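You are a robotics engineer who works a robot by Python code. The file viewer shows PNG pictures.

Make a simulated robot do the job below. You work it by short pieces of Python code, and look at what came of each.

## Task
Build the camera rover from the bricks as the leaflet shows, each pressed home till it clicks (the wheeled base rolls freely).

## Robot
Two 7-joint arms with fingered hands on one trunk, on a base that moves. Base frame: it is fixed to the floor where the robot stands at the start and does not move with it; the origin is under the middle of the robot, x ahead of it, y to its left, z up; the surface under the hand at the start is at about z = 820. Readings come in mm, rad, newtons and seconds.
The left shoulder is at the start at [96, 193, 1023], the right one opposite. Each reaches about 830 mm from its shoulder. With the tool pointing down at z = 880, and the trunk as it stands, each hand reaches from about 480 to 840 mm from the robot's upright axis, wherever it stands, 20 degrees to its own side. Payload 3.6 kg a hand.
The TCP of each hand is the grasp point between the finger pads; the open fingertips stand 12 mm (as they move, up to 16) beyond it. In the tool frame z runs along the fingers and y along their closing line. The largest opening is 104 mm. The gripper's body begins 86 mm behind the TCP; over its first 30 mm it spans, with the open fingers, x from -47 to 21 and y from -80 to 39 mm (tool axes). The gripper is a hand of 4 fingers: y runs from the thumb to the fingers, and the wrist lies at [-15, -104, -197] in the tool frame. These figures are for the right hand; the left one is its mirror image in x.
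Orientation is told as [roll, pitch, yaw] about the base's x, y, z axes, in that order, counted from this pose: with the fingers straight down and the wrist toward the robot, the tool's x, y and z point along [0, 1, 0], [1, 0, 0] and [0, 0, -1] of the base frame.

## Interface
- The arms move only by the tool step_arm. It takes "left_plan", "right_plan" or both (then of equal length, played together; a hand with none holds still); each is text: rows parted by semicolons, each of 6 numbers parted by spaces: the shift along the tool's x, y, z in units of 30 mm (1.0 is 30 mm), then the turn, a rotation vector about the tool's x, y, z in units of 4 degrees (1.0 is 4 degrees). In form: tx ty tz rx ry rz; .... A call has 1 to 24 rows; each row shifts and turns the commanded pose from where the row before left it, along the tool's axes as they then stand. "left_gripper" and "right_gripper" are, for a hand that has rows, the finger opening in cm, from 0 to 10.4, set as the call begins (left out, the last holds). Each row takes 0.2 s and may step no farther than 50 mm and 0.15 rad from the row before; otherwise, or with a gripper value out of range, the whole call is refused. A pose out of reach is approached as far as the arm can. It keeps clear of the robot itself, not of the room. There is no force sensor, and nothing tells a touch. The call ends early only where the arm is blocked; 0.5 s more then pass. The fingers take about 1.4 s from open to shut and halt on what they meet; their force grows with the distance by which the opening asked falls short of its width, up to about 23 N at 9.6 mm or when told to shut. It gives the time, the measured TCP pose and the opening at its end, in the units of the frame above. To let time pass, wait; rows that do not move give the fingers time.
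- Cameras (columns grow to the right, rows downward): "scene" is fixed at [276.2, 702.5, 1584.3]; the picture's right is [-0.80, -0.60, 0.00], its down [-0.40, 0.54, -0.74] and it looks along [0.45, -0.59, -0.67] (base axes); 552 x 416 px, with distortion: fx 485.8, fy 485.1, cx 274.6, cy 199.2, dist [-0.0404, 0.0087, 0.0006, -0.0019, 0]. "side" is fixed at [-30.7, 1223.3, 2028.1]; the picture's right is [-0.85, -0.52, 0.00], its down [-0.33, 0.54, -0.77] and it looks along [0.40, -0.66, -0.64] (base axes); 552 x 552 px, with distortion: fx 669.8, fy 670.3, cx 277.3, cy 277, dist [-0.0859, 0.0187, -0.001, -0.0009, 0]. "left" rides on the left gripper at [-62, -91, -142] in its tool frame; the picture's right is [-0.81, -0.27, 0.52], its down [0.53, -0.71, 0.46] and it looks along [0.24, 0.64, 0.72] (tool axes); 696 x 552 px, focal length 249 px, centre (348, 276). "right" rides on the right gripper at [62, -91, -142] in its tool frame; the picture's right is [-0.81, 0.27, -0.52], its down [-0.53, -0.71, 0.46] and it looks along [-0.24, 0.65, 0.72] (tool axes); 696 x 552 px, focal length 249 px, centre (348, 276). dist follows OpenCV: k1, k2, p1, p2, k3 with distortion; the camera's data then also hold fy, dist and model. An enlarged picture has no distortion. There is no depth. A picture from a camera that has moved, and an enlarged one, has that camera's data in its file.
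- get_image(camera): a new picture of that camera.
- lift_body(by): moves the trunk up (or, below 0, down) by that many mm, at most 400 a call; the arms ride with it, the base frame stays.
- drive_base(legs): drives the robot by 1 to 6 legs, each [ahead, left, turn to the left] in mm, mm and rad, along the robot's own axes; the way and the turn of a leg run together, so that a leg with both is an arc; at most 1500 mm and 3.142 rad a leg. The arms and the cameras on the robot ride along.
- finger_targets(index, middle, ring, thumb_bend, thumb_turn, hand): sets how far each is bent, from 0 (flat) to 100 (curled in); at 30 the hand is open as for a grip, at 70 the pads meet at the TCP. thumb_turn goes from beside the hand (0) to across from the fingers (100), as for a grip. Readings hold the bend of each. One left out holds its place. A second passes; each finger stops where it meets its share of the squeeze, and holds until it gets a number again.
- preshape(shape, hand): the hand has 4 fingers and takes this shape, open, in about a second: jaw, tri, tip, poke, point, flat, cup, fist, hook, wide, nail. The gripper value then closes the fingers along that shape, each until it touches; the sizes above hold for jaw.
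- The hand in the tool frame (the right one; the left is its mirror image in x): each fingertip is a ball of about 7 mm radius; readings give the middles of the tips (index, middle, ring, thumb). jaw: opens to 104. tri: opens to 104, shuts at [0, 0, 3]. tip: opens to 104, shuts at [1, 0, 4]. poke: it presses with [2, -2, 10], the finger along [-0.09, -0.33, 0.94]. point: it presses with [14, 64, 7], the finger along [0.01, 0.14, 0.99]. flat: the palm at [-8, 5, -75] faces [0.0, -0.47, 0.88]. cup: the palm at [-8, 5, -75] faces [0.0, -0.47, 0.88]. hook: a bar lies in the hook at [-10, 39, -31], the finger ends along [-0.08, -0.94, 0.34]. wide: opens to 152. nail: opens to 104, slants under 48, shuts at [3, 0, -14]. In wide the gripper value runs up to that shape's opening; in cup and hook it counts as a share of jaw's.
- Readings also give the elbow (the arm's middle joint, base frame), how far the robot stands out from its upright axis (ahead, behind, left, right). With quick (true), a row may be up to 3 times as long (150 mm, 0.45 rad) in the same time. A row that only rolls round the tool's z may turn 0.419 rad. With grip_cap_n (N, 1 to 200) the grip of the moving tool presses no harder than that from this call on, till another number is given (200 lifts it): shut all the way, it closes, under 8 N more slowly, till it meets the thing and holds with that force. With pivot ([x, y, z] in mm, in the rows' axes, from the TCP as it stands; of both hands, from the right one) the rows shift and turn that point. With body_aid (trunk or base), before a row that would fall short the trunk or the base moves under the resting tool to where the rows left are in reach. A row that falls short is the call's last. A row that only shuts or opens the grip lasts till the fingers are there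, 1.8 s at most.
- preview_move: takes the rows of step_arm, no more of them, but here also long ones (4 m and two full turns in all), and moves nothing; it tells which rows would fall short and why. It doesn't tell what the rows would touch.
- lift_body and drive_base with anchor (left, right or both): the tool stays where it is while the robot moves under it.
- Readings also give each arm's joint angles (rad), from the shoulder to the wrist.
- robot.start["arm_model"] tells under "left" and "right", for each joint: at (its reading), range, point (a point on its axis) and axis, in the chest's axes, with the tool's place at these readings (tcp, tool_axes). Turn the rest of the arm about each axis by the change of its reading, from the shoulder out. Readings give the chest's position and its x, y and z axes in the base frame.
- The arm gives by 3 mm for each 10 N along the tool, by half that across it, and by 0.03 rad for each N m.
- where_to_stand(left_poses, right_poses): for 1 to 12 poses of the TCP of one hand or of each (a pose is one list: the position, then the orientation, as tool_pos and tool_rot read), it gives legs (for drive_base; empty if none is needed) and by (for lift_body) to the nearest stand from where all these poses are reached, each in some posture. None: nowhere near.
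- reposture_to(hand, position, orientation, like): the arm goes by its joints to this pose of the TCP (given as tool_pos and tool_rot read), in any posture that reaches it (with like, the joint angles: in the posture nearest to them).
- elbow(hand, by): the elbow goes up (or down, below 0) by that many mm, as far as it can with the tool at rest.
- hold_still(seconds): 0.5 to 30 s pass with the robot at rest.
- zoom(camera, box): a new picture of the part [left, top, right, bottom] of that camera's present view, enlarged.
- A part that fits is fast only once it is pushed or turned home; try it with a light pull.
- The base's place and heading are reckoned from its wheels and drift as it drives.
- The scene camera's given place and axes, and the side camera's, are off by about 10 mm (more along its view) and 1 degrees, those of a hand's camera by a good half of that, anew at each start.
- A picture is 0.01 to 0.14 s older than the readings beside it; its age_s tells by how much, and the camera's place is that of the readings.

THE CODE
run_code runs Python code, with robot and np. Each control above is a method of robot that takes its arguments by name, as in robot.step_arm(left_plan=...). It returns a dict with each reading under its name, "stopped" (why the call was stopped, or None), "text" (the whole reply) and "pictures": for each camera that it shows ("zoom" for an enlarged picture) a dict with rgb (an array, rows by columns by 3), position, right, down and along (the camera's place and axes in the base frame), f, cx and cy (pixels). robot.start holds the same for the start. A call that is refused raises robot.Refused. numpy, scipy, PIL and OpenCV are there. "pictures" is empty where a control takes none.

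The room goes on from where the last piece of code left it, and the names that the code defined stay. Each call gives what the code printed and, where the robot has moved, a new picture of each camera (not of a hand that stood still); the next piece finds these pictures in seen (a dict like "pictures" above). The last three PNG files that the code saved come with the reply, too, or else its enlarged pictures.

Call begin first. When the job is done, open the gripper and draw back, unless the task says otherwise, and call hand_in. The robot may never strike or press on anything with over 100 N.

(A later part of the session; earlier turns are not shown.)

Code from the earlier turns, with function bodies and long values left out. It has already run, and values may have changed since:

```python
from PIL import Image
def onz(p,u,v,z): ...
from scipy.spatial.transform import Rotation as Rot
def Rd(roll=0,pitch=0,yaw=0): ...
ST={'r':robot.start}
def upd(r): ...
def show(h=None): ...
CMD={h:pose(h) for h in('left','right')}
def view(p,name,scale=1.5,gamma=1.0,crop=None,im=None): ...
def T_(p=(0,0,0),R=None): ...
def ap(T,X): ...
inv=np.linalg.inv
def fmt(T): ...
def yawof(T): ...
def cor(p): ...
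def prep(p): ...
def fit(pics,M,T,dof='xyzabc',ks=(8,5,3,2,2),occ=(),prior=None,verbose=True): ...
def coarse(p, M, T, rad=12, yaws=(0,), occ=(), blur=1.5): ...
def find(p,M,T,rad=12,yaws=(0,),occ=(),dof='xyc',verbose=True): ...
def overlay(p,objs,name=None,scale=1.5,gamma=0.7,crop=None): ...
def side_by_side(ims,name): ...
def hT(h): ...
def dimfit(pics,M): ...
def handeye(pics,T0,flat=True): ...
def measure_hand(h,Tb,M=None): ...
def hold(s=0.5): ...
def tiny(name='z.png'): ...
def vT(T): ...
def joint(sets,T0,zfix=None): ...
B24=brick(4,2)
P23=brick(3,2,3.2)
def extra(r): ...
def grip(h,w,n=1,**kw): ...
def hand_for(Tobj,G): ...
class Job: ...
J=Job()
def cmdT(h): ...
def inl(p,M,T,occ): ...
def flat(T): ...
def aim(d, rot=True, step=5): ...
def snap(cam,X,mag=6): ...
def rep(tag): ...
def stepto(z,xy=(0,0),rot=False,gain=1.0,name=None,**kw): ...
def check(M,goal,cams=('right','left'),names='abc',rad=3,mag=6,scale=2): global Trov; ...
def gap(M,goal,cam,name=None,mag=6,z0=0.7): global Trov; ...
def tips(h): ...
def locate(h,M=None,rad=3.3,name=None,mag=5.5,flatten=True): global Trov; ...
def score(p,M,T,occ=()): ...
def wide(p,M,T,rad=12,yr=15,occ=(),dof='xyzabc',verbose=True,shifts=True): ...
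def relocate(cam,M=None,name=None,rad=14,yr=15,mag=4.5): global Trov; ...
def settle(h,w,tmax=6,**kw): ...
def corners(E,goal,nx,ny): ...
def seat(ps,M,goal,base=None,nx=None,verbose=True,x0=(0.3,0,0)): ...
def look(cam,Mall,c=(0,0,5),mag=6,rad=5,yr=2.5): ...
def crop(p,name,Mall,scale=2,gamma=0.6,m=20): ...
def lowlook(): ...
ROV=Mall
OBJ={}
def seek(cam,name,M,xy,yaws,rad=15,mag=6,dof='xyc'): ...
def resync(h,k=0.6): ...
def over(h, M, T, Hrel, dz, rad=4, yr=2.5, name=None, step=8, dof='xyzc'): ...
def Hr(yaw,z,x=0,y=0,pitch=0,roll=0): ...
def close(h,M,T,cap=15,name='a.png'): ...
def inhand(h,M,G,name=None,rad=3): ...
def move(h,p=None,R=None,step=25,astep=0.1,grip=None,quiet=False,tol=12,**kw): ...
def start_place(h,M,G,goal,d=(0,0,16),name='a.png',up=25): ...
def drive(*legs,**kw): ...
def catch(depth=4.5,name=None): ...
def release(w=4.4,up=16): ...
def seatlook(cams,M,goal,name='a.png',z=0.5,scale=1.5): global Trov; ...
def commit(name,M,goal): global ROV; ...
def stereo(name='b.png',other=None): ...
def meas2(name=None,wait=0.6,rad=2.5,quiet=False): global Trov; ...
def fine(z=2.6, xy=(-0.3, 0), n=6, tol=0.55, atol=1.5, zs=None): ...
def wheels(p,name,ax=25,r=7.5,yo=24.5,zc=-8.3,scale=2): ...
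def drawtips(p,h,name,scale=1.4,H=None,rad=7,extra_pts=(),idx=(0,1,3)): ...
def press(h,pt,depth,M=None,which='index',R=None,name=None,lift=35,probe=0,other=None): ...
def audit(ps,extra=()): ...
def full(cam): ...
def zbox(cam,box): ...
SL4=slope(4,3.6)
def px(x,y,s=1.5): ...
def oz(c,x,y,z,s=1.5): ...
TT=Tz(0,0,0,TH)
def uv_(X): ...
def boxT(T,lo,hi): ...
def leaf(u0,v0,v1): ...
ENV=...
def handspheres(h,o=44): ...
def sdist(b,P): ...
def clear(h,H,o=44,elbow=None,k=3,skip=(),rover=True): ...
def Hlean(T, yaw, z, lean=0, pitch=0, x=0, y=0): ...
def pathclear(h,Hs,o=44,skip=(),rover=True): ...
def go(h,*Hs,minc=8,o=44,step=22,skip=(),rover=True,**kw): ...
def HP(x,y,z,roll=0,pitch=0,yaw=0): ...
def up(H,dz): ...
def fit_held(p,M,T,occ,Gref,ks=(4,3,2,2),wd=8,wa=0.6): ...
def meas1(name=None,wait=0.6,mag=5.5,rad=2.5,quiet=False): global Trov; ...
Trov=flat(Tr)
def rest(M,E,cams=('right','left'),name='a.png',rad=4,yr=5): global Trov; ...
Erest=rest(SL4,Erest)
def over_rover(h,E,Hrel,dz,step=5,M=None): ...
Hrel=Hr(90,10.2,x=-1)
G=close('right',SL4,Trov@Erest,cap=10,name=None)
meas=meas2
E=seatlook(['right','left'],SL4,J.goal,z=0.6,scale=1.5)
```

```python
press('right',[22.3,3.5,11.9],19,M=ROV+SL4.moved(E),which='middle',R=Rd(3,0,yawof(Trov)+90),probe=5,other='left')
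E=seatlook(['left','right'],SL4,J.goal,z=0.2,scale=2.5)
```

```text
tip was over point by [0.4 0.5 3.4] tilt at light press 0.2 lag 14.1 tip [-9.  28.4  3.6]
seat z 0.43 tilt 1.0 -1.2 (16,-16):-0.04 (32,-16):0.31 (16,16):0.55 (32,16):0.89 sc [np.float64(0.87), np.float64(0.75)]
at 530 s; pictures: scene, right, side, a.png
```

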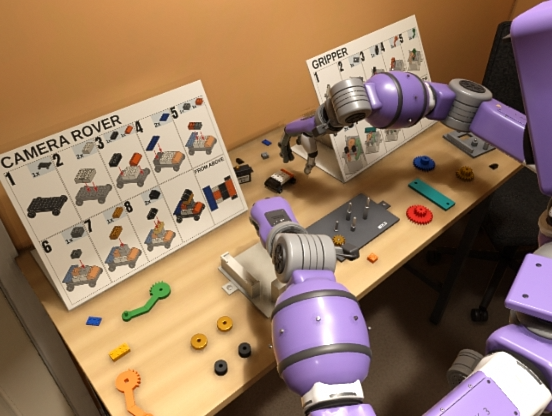

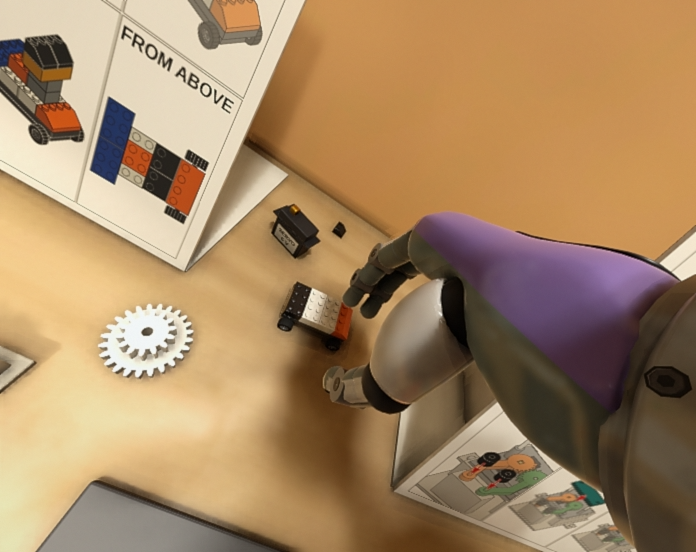

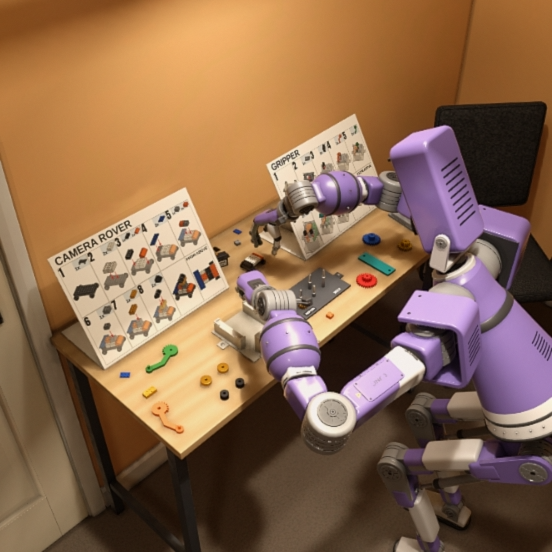

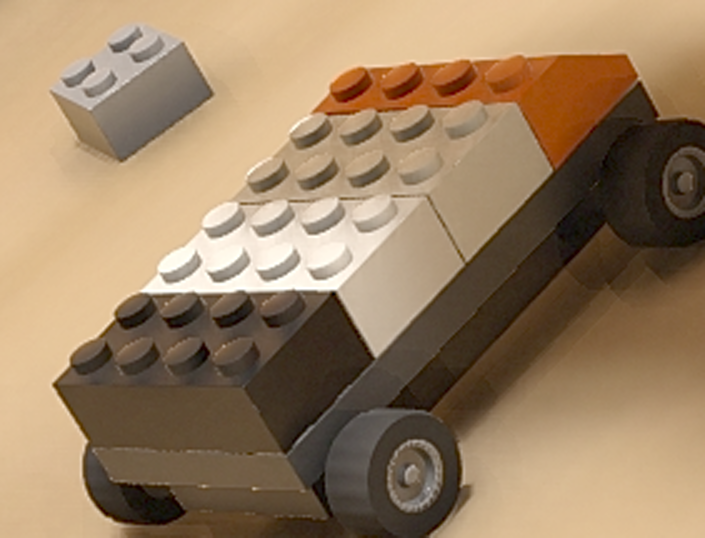

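```python
print(fmt(Trov))
press('right',[23,7,11.7],20,M=ROV+SL4.moved(E),which='middle',R=Rd(6,0,yawof(Trov)+90),probe=5,other='left',name='b.png')
E=seatlook(['left','right'],SL4,J.goal,z=0.2,scale=2.5); print(fmt(Trov))
```

```text
xyz 796.35 -41.39 835.36 rpy 0.00 0.00 -95.27
tip was over point by [0.1 0.5 2.3] tilt at light press 0.3 lag 15.4 tip [-9.1 27.9  3. ]
seat z 0.03 tilt -0.6 -0.3 (16,-16):0.16 (32,-16):0.23 (16,16):-0.17 (32,16):-0.10 sc [np.float64(0.88), np.float64(0.8)]
xyz 797.91 -40.53 833.80 rpy 0.00 0.00 -94.27
at 543 s; pictures: scene, right, side, b.png, a.png
```

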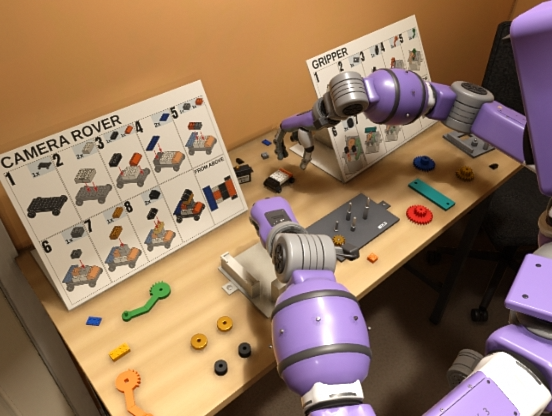

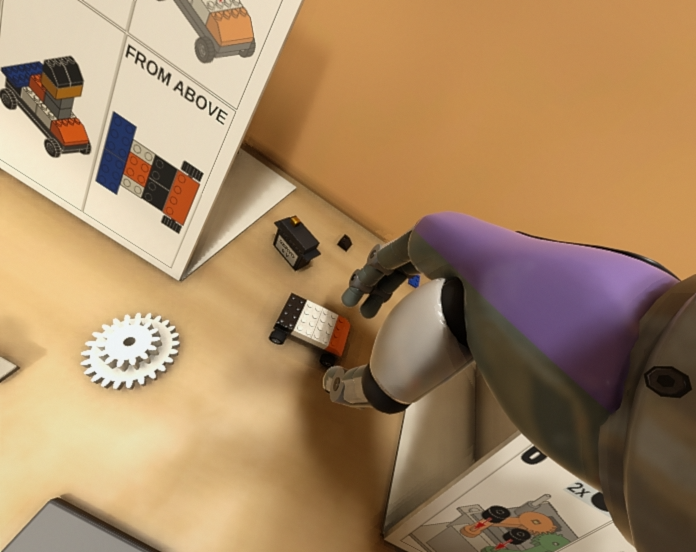

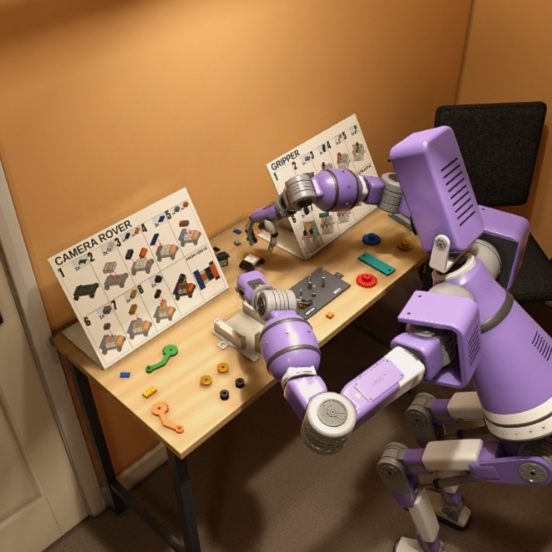

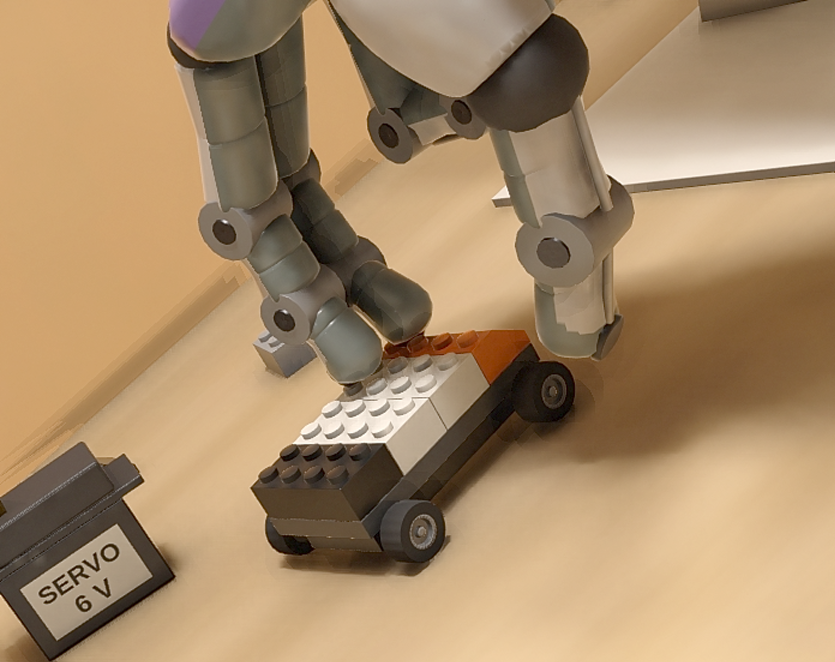

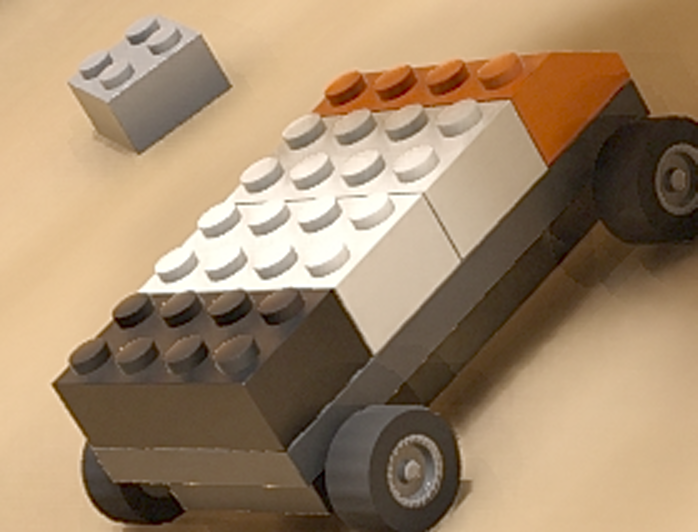

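```python
Trov[2,3]=835.8
Mall=ROV+SL4.moved(J.goal)
go('right',HP(740,-60,950,0,0,-10),HP(600,-230,1000))
def lowlook(dx=0):
    c=Trov[:3,3]; y=yawof(Trov)+90
    P=c+Rot.from_euler('z',y,degrees=True).apply([-35,45+dx,40])
    go('left',HP(P[0]-30,P[1]+20,P[2]+45,0,-35,y),HP(*P,0,-38,y),minc=3); hold(0.6)
lowlook(-12)
p=look('left',Mall); Trov=flat(p['Tr']); audit([p],[('oslope',SL4,J.goal)]); crop(p,'a.png',Mall,2.0,0.5)
```

```text
right at [ 601.3 -229.1  999.6] path min (26.8, 'gleaf', 'itip') now [(93.4, 'gstrut', 'm4'), (96.3, 'gleaf', 'itip')] q [ 2.3  1.1 -1.1  2.1  1.4 -1.7  0.9]
left at [765.1  -4.1 875.1] path min (21.2, 'pegs', 'wrist') now [(16.6, 'fixture', 'arm0.4'), (19.1, 'pegs', 'arm0.2')] q [ 1.8  0.4 -1.3  1.8  0.  -1.3  1.3]
white1 seat z 0.02 tilt -0.0 0.1 (16,-16):0.01 (0,-16):0.04 (16,16):0.01 (0,16):0.04 sc [np.float64(0.94)]
white2 seat z 0.00 tilt 0.0 -0.3 (-0,-16):0.03 (-16,-16):-0.06 (-0,16):0.06 (-16,16):-0.03 sc [np.float64(0.93)]
black seat z 0.01 tilt -0.2 0.5 (-16,-16):0.00 (-32,-16):0.13 (-16,16):-0.11 (-32,16):0.02 sc [np.float64(0.73)]
oslope seat z 0.10 tilt -0.5 -0.2 (16,-16):0.22 (32,-16):0.27 (16,16):-0.07 (32,16):-0.02 sc [np.float64(0.7)]
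at 550 s; pictures: scene, right, left, side, a.png
```

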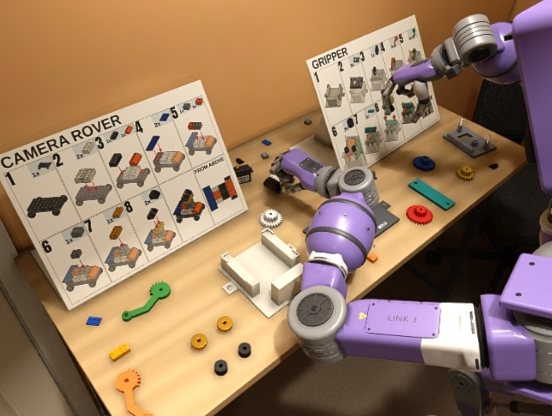

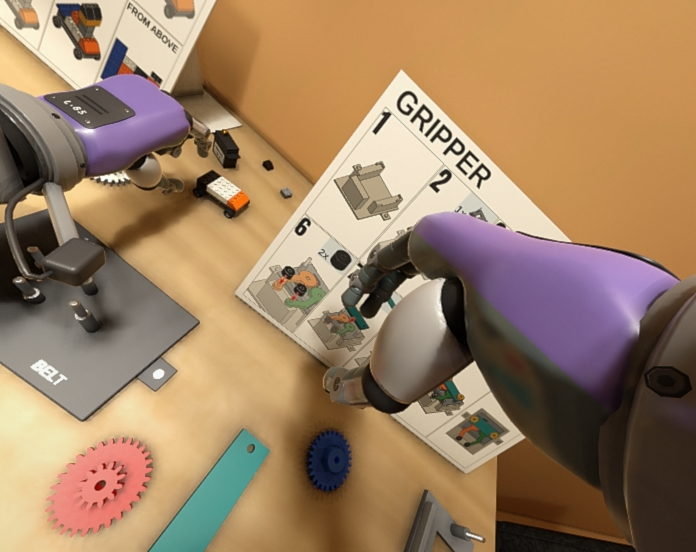

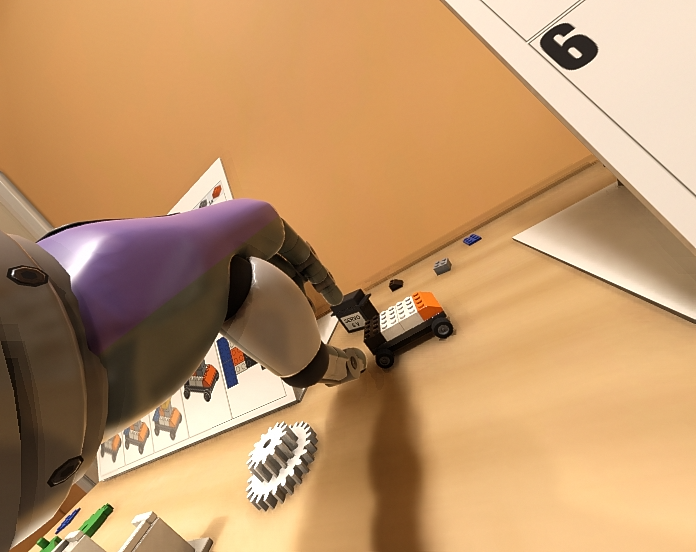

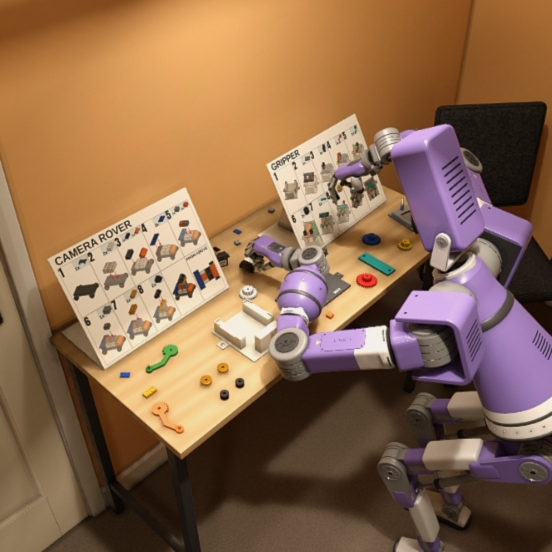

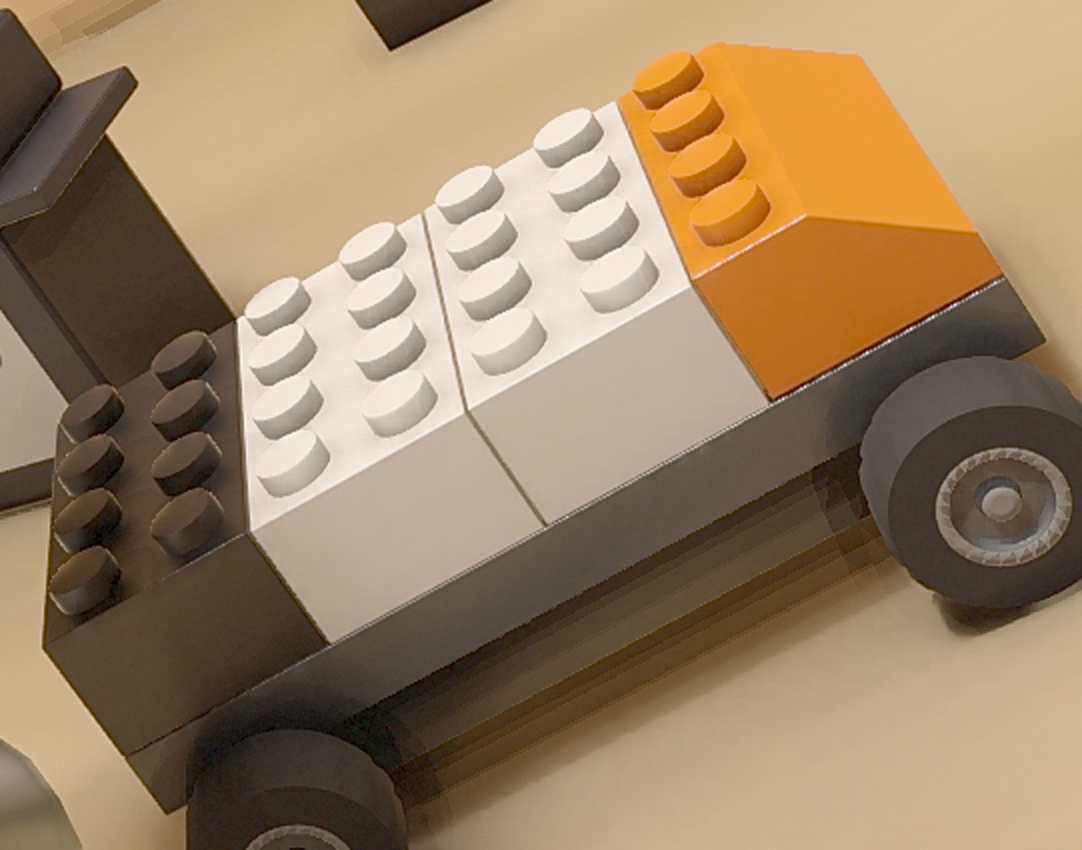

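```python
yh=yawof(Trov)+90
go('left',HP(760,-20,915,0,-15,yh),HP(765,-45,910,0,0,yh-8))
upd(robot.preshape(shape='tri',hand='left')); hold(1.0); settle('left',4.4); print(ST['r']['left_fingertips'])
press('left',[22.6,-5,11.4],19,M=Mall,which='index',R=Rd(6,0,yh-3),probe=5,name='b.png')
relocate('left',Mall,rad=8,yr=10)
lowlook(-12)
p=look('left',Mall); Trov=flat(p['Tr']); audit([p],[('oslope',SL4,J.goal)]); crop(p,'a.png',Mall,2.0,0.5)
```

```text
left at [765.4 -44.6 909.1] path min (28.0, 'rover', 'ttip') now [(52.2, 'rover', 'itip'), (70.7, 'servo', 'itip')] q [ 2.1  0.1 -1.1  1.2  0.9 -1.5  0.7]
opening 44.4 tips [[-8.9, 29.1, 3.8], [0.2, -30.2, 2.7]]
[[-8.9, 29.1, 3.8], [8.9, 29.8, 4.2], [24.7, -7.1, -55.2], [0.2, -30.2, 2.7]]
tip was over point by [0.4 1.  2.9] tilt at light press 0.6 lag 18.3 tip [-7.6 27.9  4.1]
wide: xyz 797.57 -36.24 836.25 rpy -0.08 0.07 -94.12 score 0.77
left at [7.667e+02 2.000e-01 8.767e+02] path min (21.7, 'pegs', 'wrist') now [(18.2, 'fixture', 'arm0.4'), (22.1, 'pegs', 'wrist')] q [ 1.8  0.4 -1.3  1.8  0.  -1.3  1.3]
white1 seat z 0.02 tilt 0.0 0.2 (16,-16):-0.01 (0,-16):0.04 (16,16):-0.00 (0,16):0.05 sc [np.float64(0.93)]
white2 seat z 0.00 tilt 0.1 -0.3 (-0,-16):0.03 (-16,-16):-0.06 (-0,16):0.06 (-16,16):-0.03 sc [np.float64(0.93)]
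black seat z 0.02 tilt -0.2 0.1 (-16,-16):0.06 (-32,-16):0.08 (-16,16):-0.04 (-32,16):-0.02 sc [np.float64(0.69)]
oslope seat z -0.01 tilt -0.1 -0.2 (16,-16):0.01 (32,-16):0.06 (16,16):-0.07 (32,16):-0.02 sc [np.float64(0.71)]
at 574 s; pictures: scene, left, side, b.png, a.png
```

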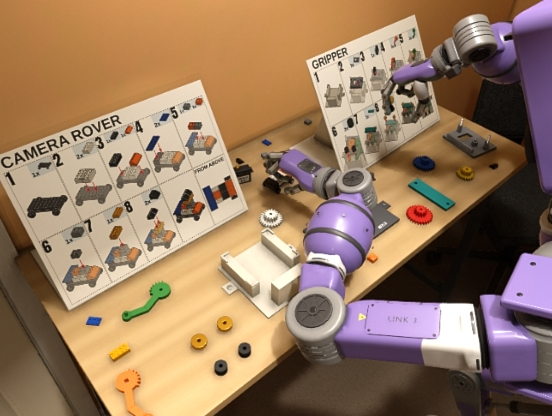

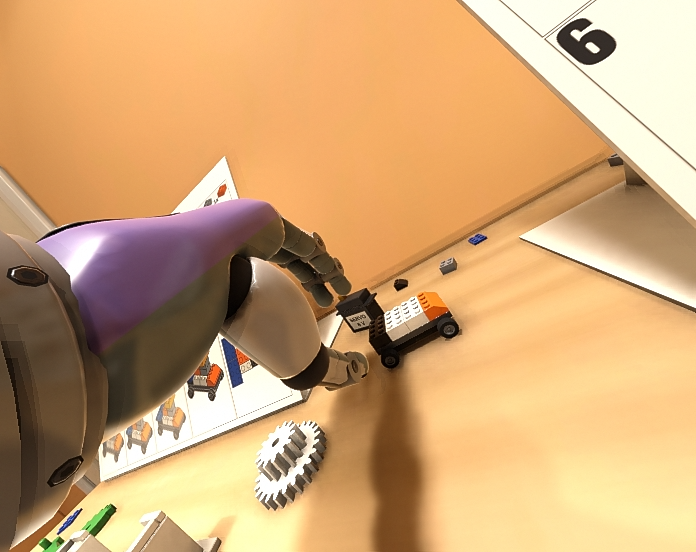

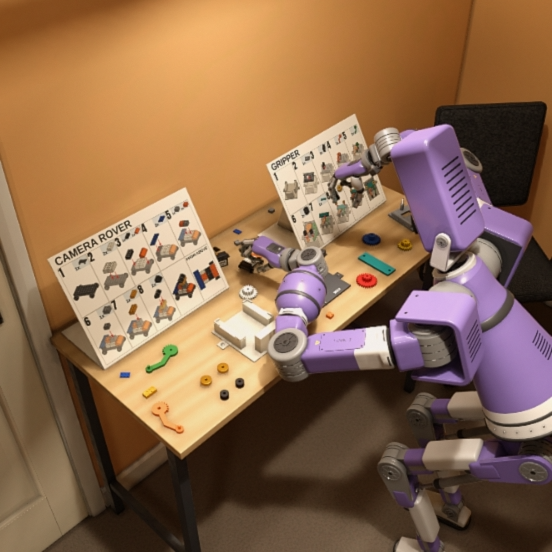

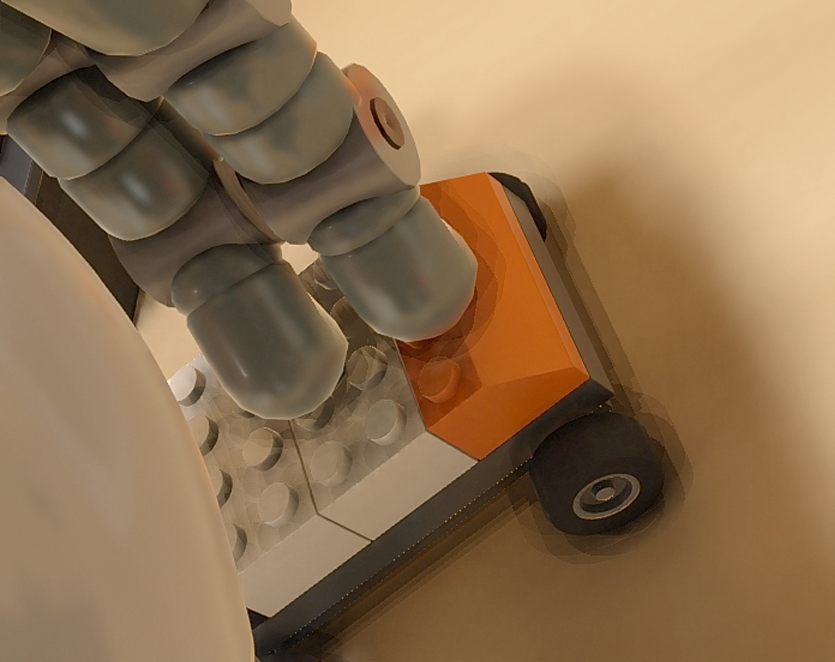

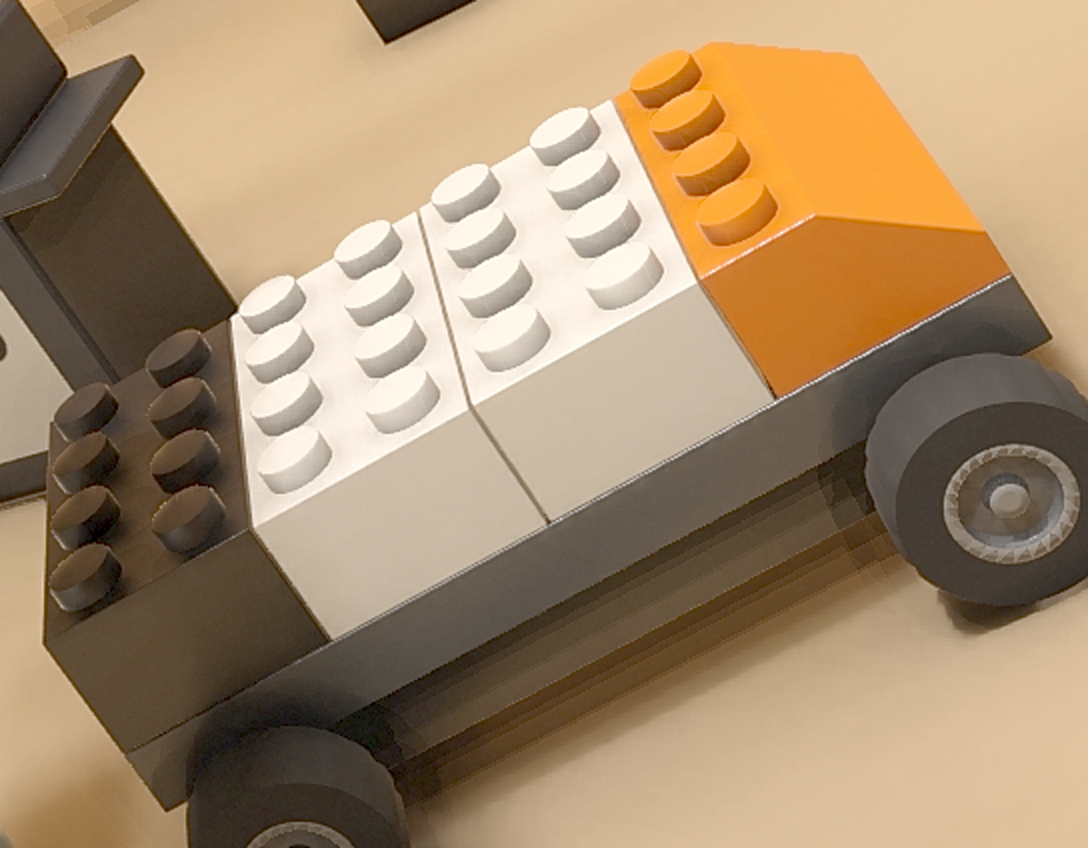

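```python
commit('oslope',SL4,J.goal)
go('left',HP(720,20,930,0,-20,-10),HP(670,40,950,0,0,0))
upd(robot.preshape(shape='nail',hand='left')); hold(1.0)
go('right',HP(600,-150,930,0,-25,50))
ims=[]
for w in(3.4,2.4,1.6):
    settle('left',w); print(ST['r']['left_bend'])
    q=snap('right',ap(hT('left'),[0,0,-20]),6); drawtips(q,'left','z.png',1.0,idx=(0,3)); ims.append(np.array(Image.open('z.png'))[40:520,100:600])
side_by_side(ims,'z.png')
p=snap('left',ap(hT('left'),[0,0,-8]),6); drawtips(p,'left','a.png',1.0,idx=(0,3))
```

```text
left at [670.2  39.  948.1] path min (30.3, 'pegs', 'wrist') now [(58.5, 'pegs', 'ttip'), (96.8, 'gear', 'itip')] q [ 2.1  0.4 -1.1  1.8  0.9 -1.8  1.1]
right at [ 600.1 -150.5  930.3] path min (78.3, 'pegs', 'itip') now [(79.0, 'pegs', 'itip'), (96.0, 'gleaf', 'itip')] q [ 1.9  1.3 -1.1  2.2  1.6 -0.7 -0. ]
opening 34.4 tips [[-1.9, 23.8, -13.3], [-2.8, -24.8, -14.3]]
[69.0, 93.0, 95.0, 49.0, 100.0]
opening 23.9 tips [[-2.1, 19.5, -14.4], [-1.8, -20.1, -14.9]]
[71.0, 93.0, 95.0, 50.0, 100.0]
opening 15.8 tips [[-2.8, 15.5, -13.8], [-2.4, -16.2, -15.3]]
[73.0, 93.0, 95.0, 50.0, 100.0]
at 589 s; pictures: scene, right, left, side, z.png, a.png
```

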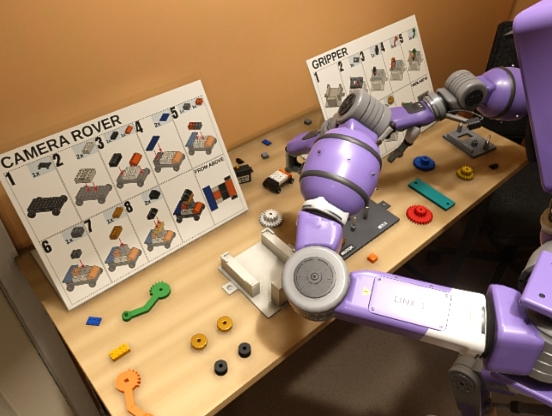

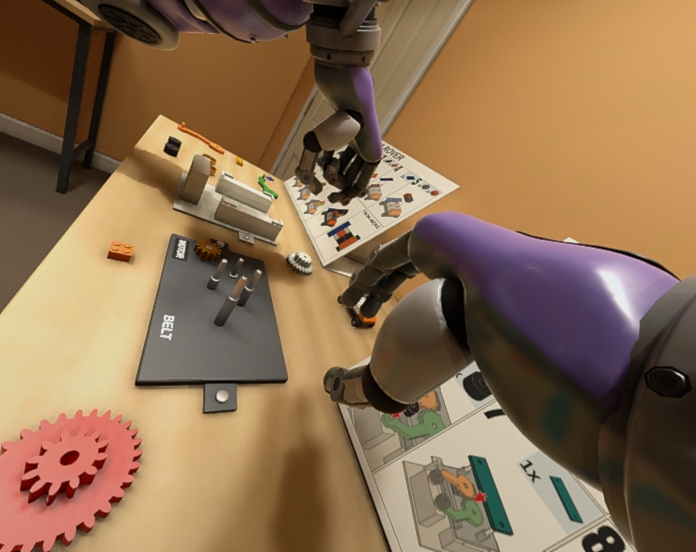

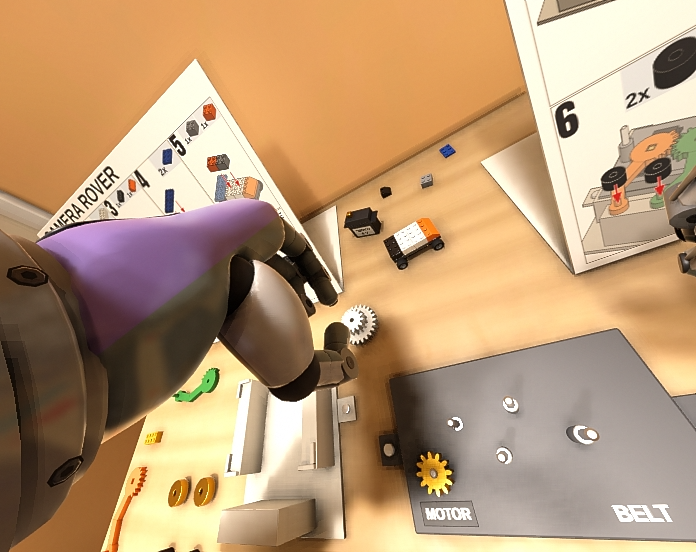

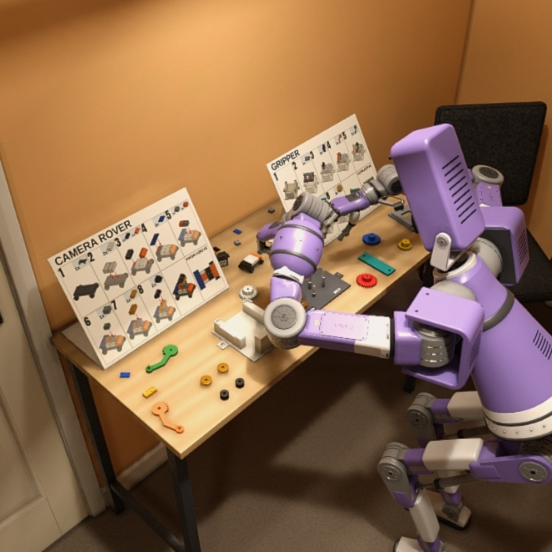

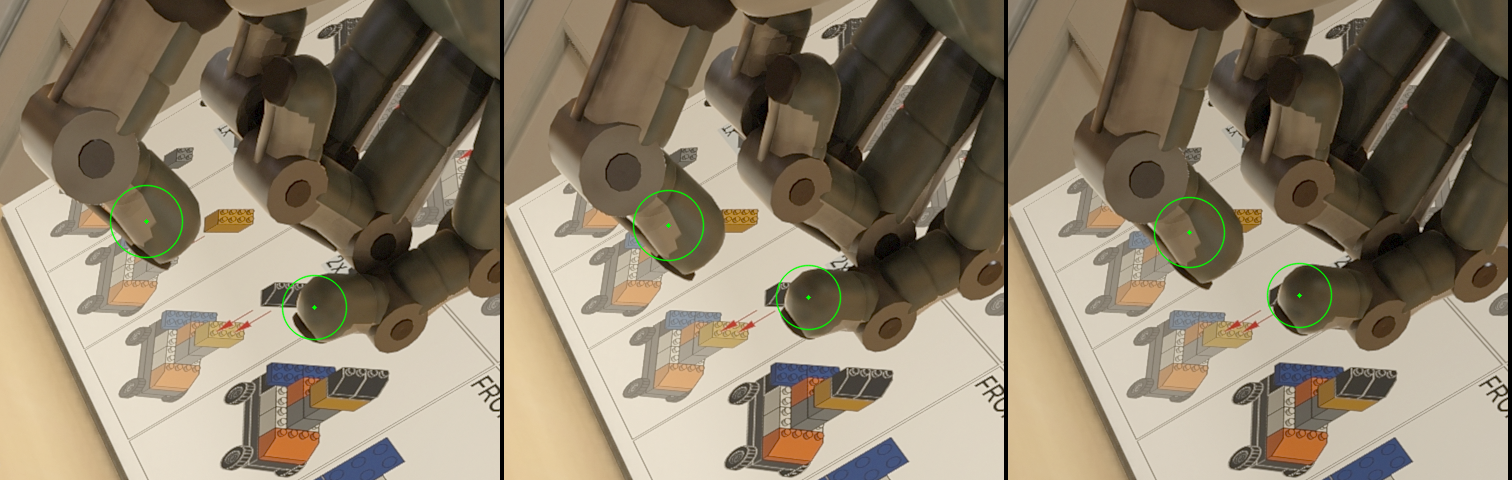

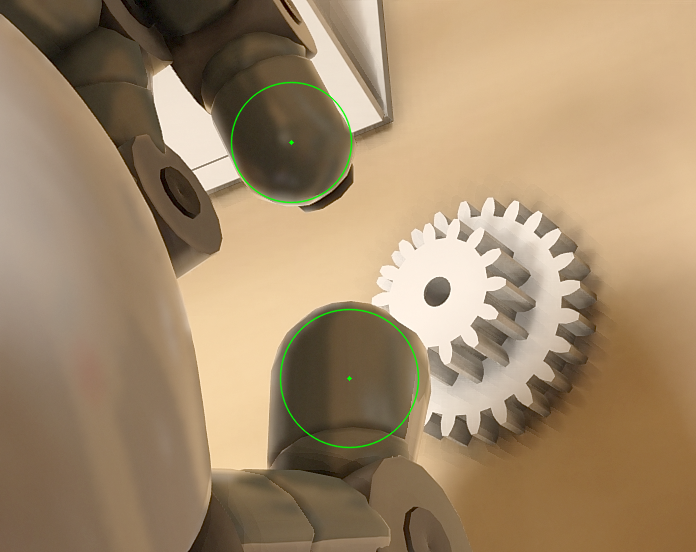

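```python
go('right',HP(560,-230,1000))
go('left',HP(680,400,980,0,0,20),HP(700,470,960,0,-5,35)); hold(0.6)
ims=[seek('left','blue2',P23,(838,482),np.arange(0,180,5),rad=20),seek('left','yellow',B24,(750,495),np.arange(55,115,5),rad=20)]
side_by_side(ims,'a.png'); w1=full('left')
```

```text
right at [ 561.7 -231.5 1000.3] path min (86.3, 'pegs', 'itip') now [(99.0, 'table', 'itip'), (130.3, 'gleaf', 'itip')] q [ 2.3  1.2 -1.   2.2  1.4 -1.7  1. ]
left at [699.5 469.1 959.1] path min (64.2, 'pegs', 'ttip') now [(99.0, 'table', 'itip'), (177.5, 'fixture', 't2')] q [ 2.1  1.2 -1.   1.5  0.9 -1.5  0.8]
blue2 xyz 832.29 476.57 820.00 rpy 0.00 0.00 31.00 score 0.80
yellow xyz 744.55 490.61 820.00 rpy 0.00 0.00 78.03 score 0.82
at 597 s; pictures: scene, right, left, side, a.png
```

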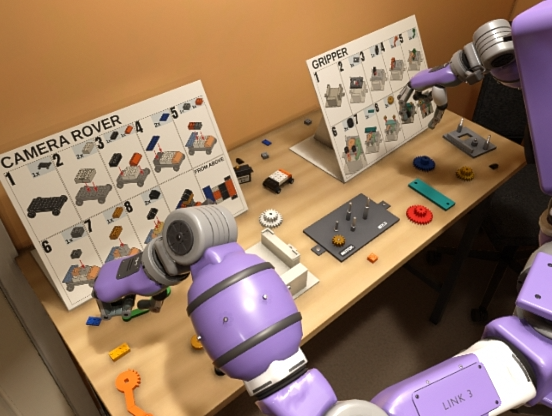

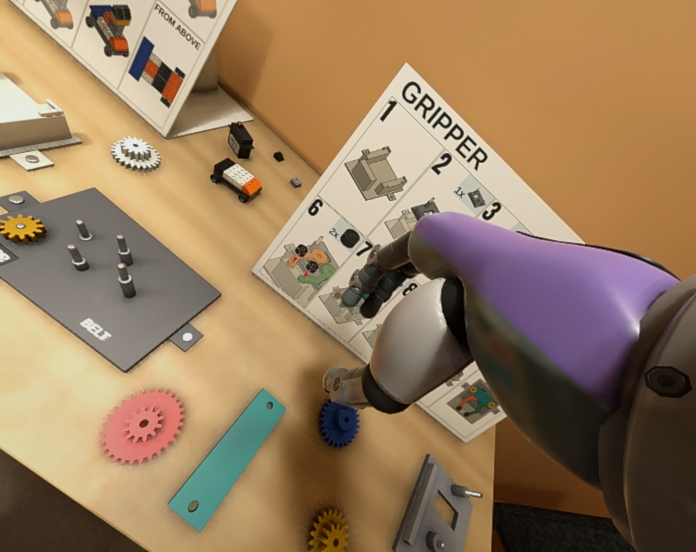

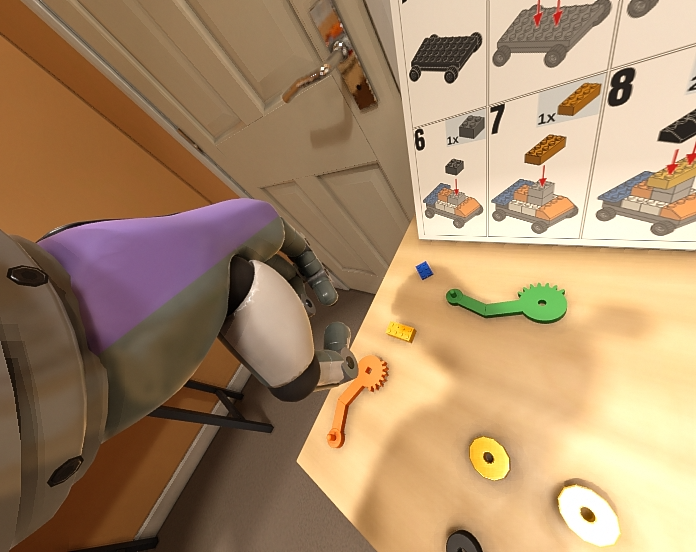

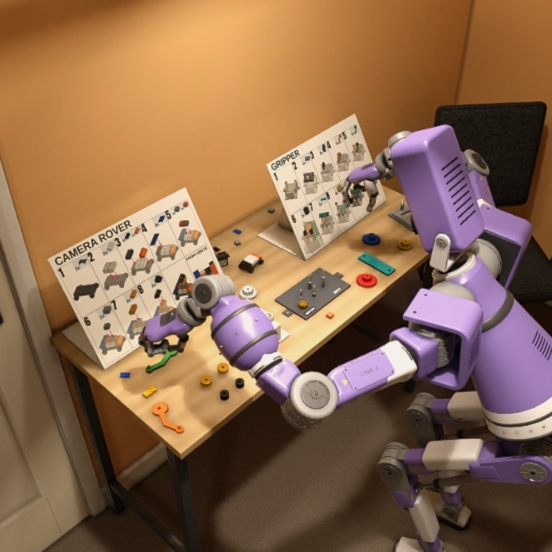

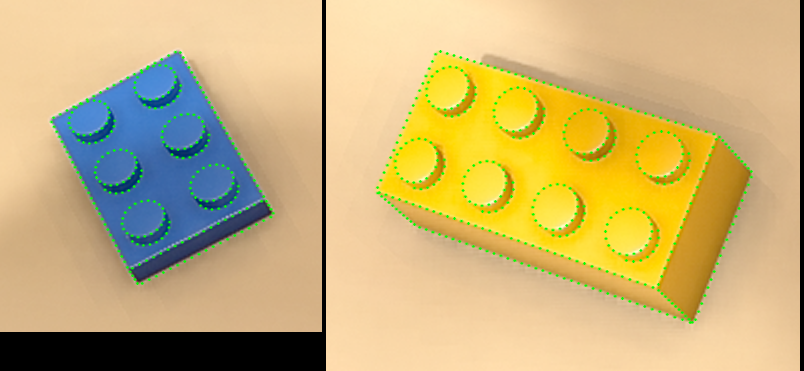

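```python
w2=zbox('left',[310,190,426,310]); view(w2,'a.png',1.3,0.6)
print({k:v for k,v in w2.items() if k in('f','cx','cy')},w2['rgb'].shape)
s2=zbox('side',[70,400,200,530]); view(s2,'b.png',1.5,0.5)
c=cor(w1)
print('rover leaflet BL',uv_(onz(c,419,239,822)))
print(robot.where_to_stand(left_poses=[[832,477,815,0,0,float(np.radians(31))]])['text'])
print(robot.where_to_stand(left_poses=[[832,477,815,0,0,float(np.radians(-59))]])['text'])
```

```text
{'f': 1143.4, 'cx': 256.0, 'cy': 395.6} (552, 696, 3)
rover leaflet BL [782.87069572 645.84868468 822.        ]
legs: [[150.0, 0.0, 0.0]]
by: 0.0
legs: [[225.0, 75.0, 0.0]]
by: 0.0
at 597 s; pictures: scene, side, a.png, b.png
```

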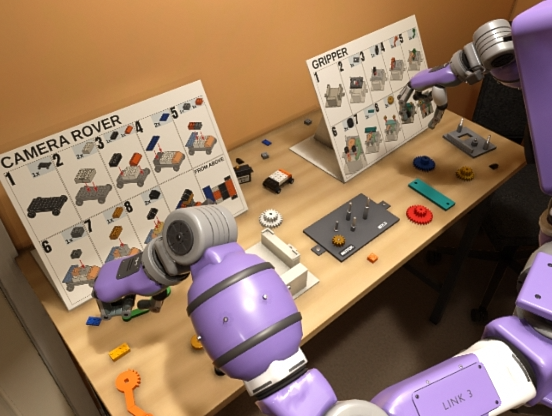

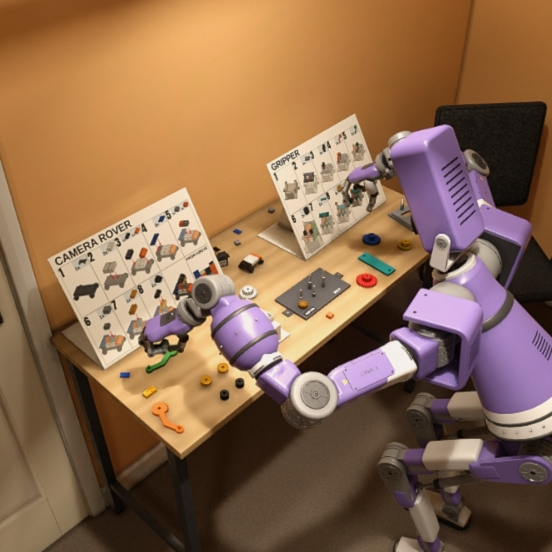

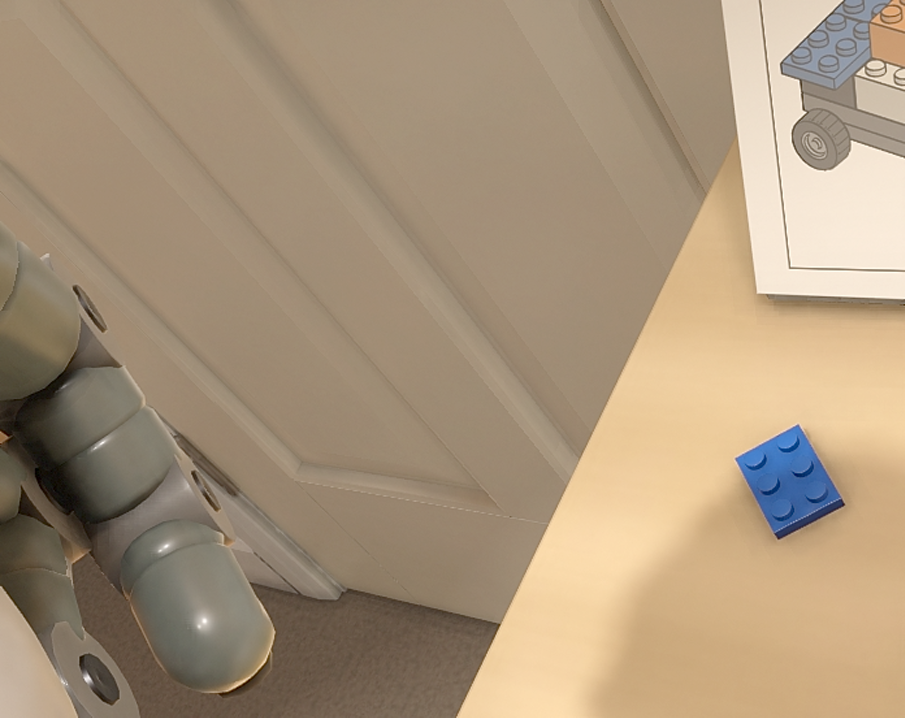

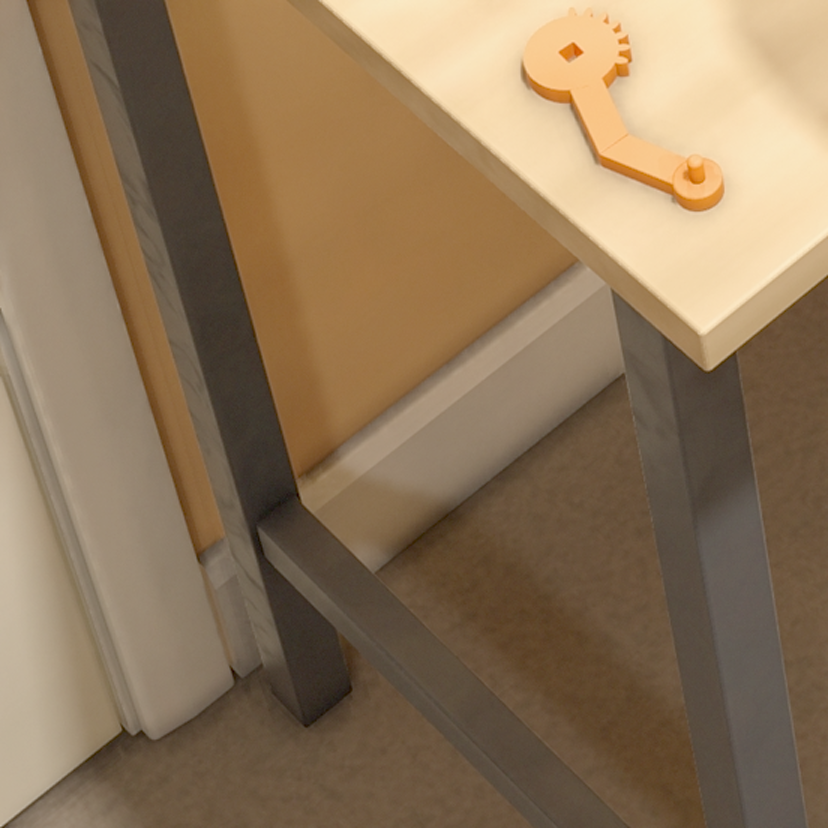

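```python
c=cor(w2)
for x,y in((345,591),(498,624),(335,599),(255,583)): print('door',uv_(oz(c,x,y,0,1.3)).round())
for n,x,y in(('skirt',378,573),('skirt',622,377),('door',120,732),('door',5,826),('frame',152,739),('frame',234,682),('leg',307,727),('leg',274,695),('leg',352,691)): print(n,uv_(oz(s2,x,y,0)).round())
print('table corner side',uv_(oz(s2,703,335,820)).round(),'left cam',uv_(onz(cor(w1),297,461,820)).round())
tiny()
```

```text
door [1022. 1503.    0.]
door [1019. 1302.    0.]
door [1011. 1511.    0.]
door [1011. 1631.    0.]
skirt [996. 574.   0.]
skirt [992. 399.   0.]
door [1022.  728.    0.]
door [1022.  800.    0.]
frame [1006.  719.    0.]
frame [1001.  668.    0.]
leg [949. 659.   0.]
leg [978. 659.   0.]
leg [948. 629.   0.]
table corner side [481. 691. 820.] left cam [465. 684. 820.]
at 597 s; pictures: z.png
```

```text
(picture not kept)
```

```python
WALL=1000; ENV['wall']=boxT(TT,(WALL,-1500,0),(WALL+100,1500,2500))
ENV['rleaf']=leaf(783,216,648); ENV['green']=boxT(TT,(680,470,820),(745,600,836))
go('left',HP(640,300,980,0,0,10))
drive([60,200,0]); show()
settle('left',3.4)
T=OBJ['blue2']
def Hn(yaw,z,x=0,y=0,lean=0,h='left'):
    # nail pinch: z = height of the tips' middles over the surface
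    R=Rot.from_euler('z',yaw,degrees=True).as_matrix()@Rd(lean,0,0); m=np.array([-2.3 if h=='left' else 2.3,-0.4,-14.2])
    return T_(np.array([x,y,z])-R@m,R)
Hrel=Hn(0,8)
print(clear('left',T@Hrel,34,skip=('table',)))
go('left',up(T@Hrel,70))
T=over('left',P23,T,Hrel,22,rad=12,yr=5,name='a.png')
T=over('left',P23,T,Hrel,8,name='b.png')
```

```text
left at [641.2 300.5 980.1] path min (94.2, 'fixture', 'ttip') now [(95.0, 'fixture', 'ttip'), (99.0, 'table', 'itip')] q [ 2.2  1.1 -1.   1.9  1.2 -1.7  0.8]
[] [155.1, 196.5, 0.004]
left [702.9 496.4 979.5] [ 0.   -0.11  9.8 ] open 15.8 nail q [ 2.18  1.13 -1.    1.93  1.22 -1.68  0.85] elb [ 410.  660. 1030.]
right [620.5 -34.4 998.4] [0.23 0.11 0.17] open 43.6 tri q [ 2.32  1.16 -1.01  2.22  1.44 -1.74  0.99] elb [ 397. -273. 1052.]
opening 33.9 tips [[-2.5, 23.8, -12.7], [-1.8, -25.3, -15.2]]
[(-10.6, 'green', 't2'), (17.8, 'rleaf', 'i2'), (18.2, 'rfoot', 'i2')]
left at [831.4 477.1 883.3] path min (37.9, 'green', 'ttip') now [(37.5, 'green', 'ttip'), (46.6, 'rleaf', 'itip')] q [ 2.1  0.8 -1.2  1.5  0.9 -1.6  1.1]
brick xyz 830.36 474.41 819.21 rpy 0.00 0.00 31.03 score 0.91 hand in brick [ 1.6  2.9 65. ]
brick xyz 829.66 475.66 819.99 rpy 0.00 0.00 31.02 score 0.80 hand in brick [ 1.   2.6 15.9]
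at 610 s; pictures: scene, right, left, side, a.png, b.png
```

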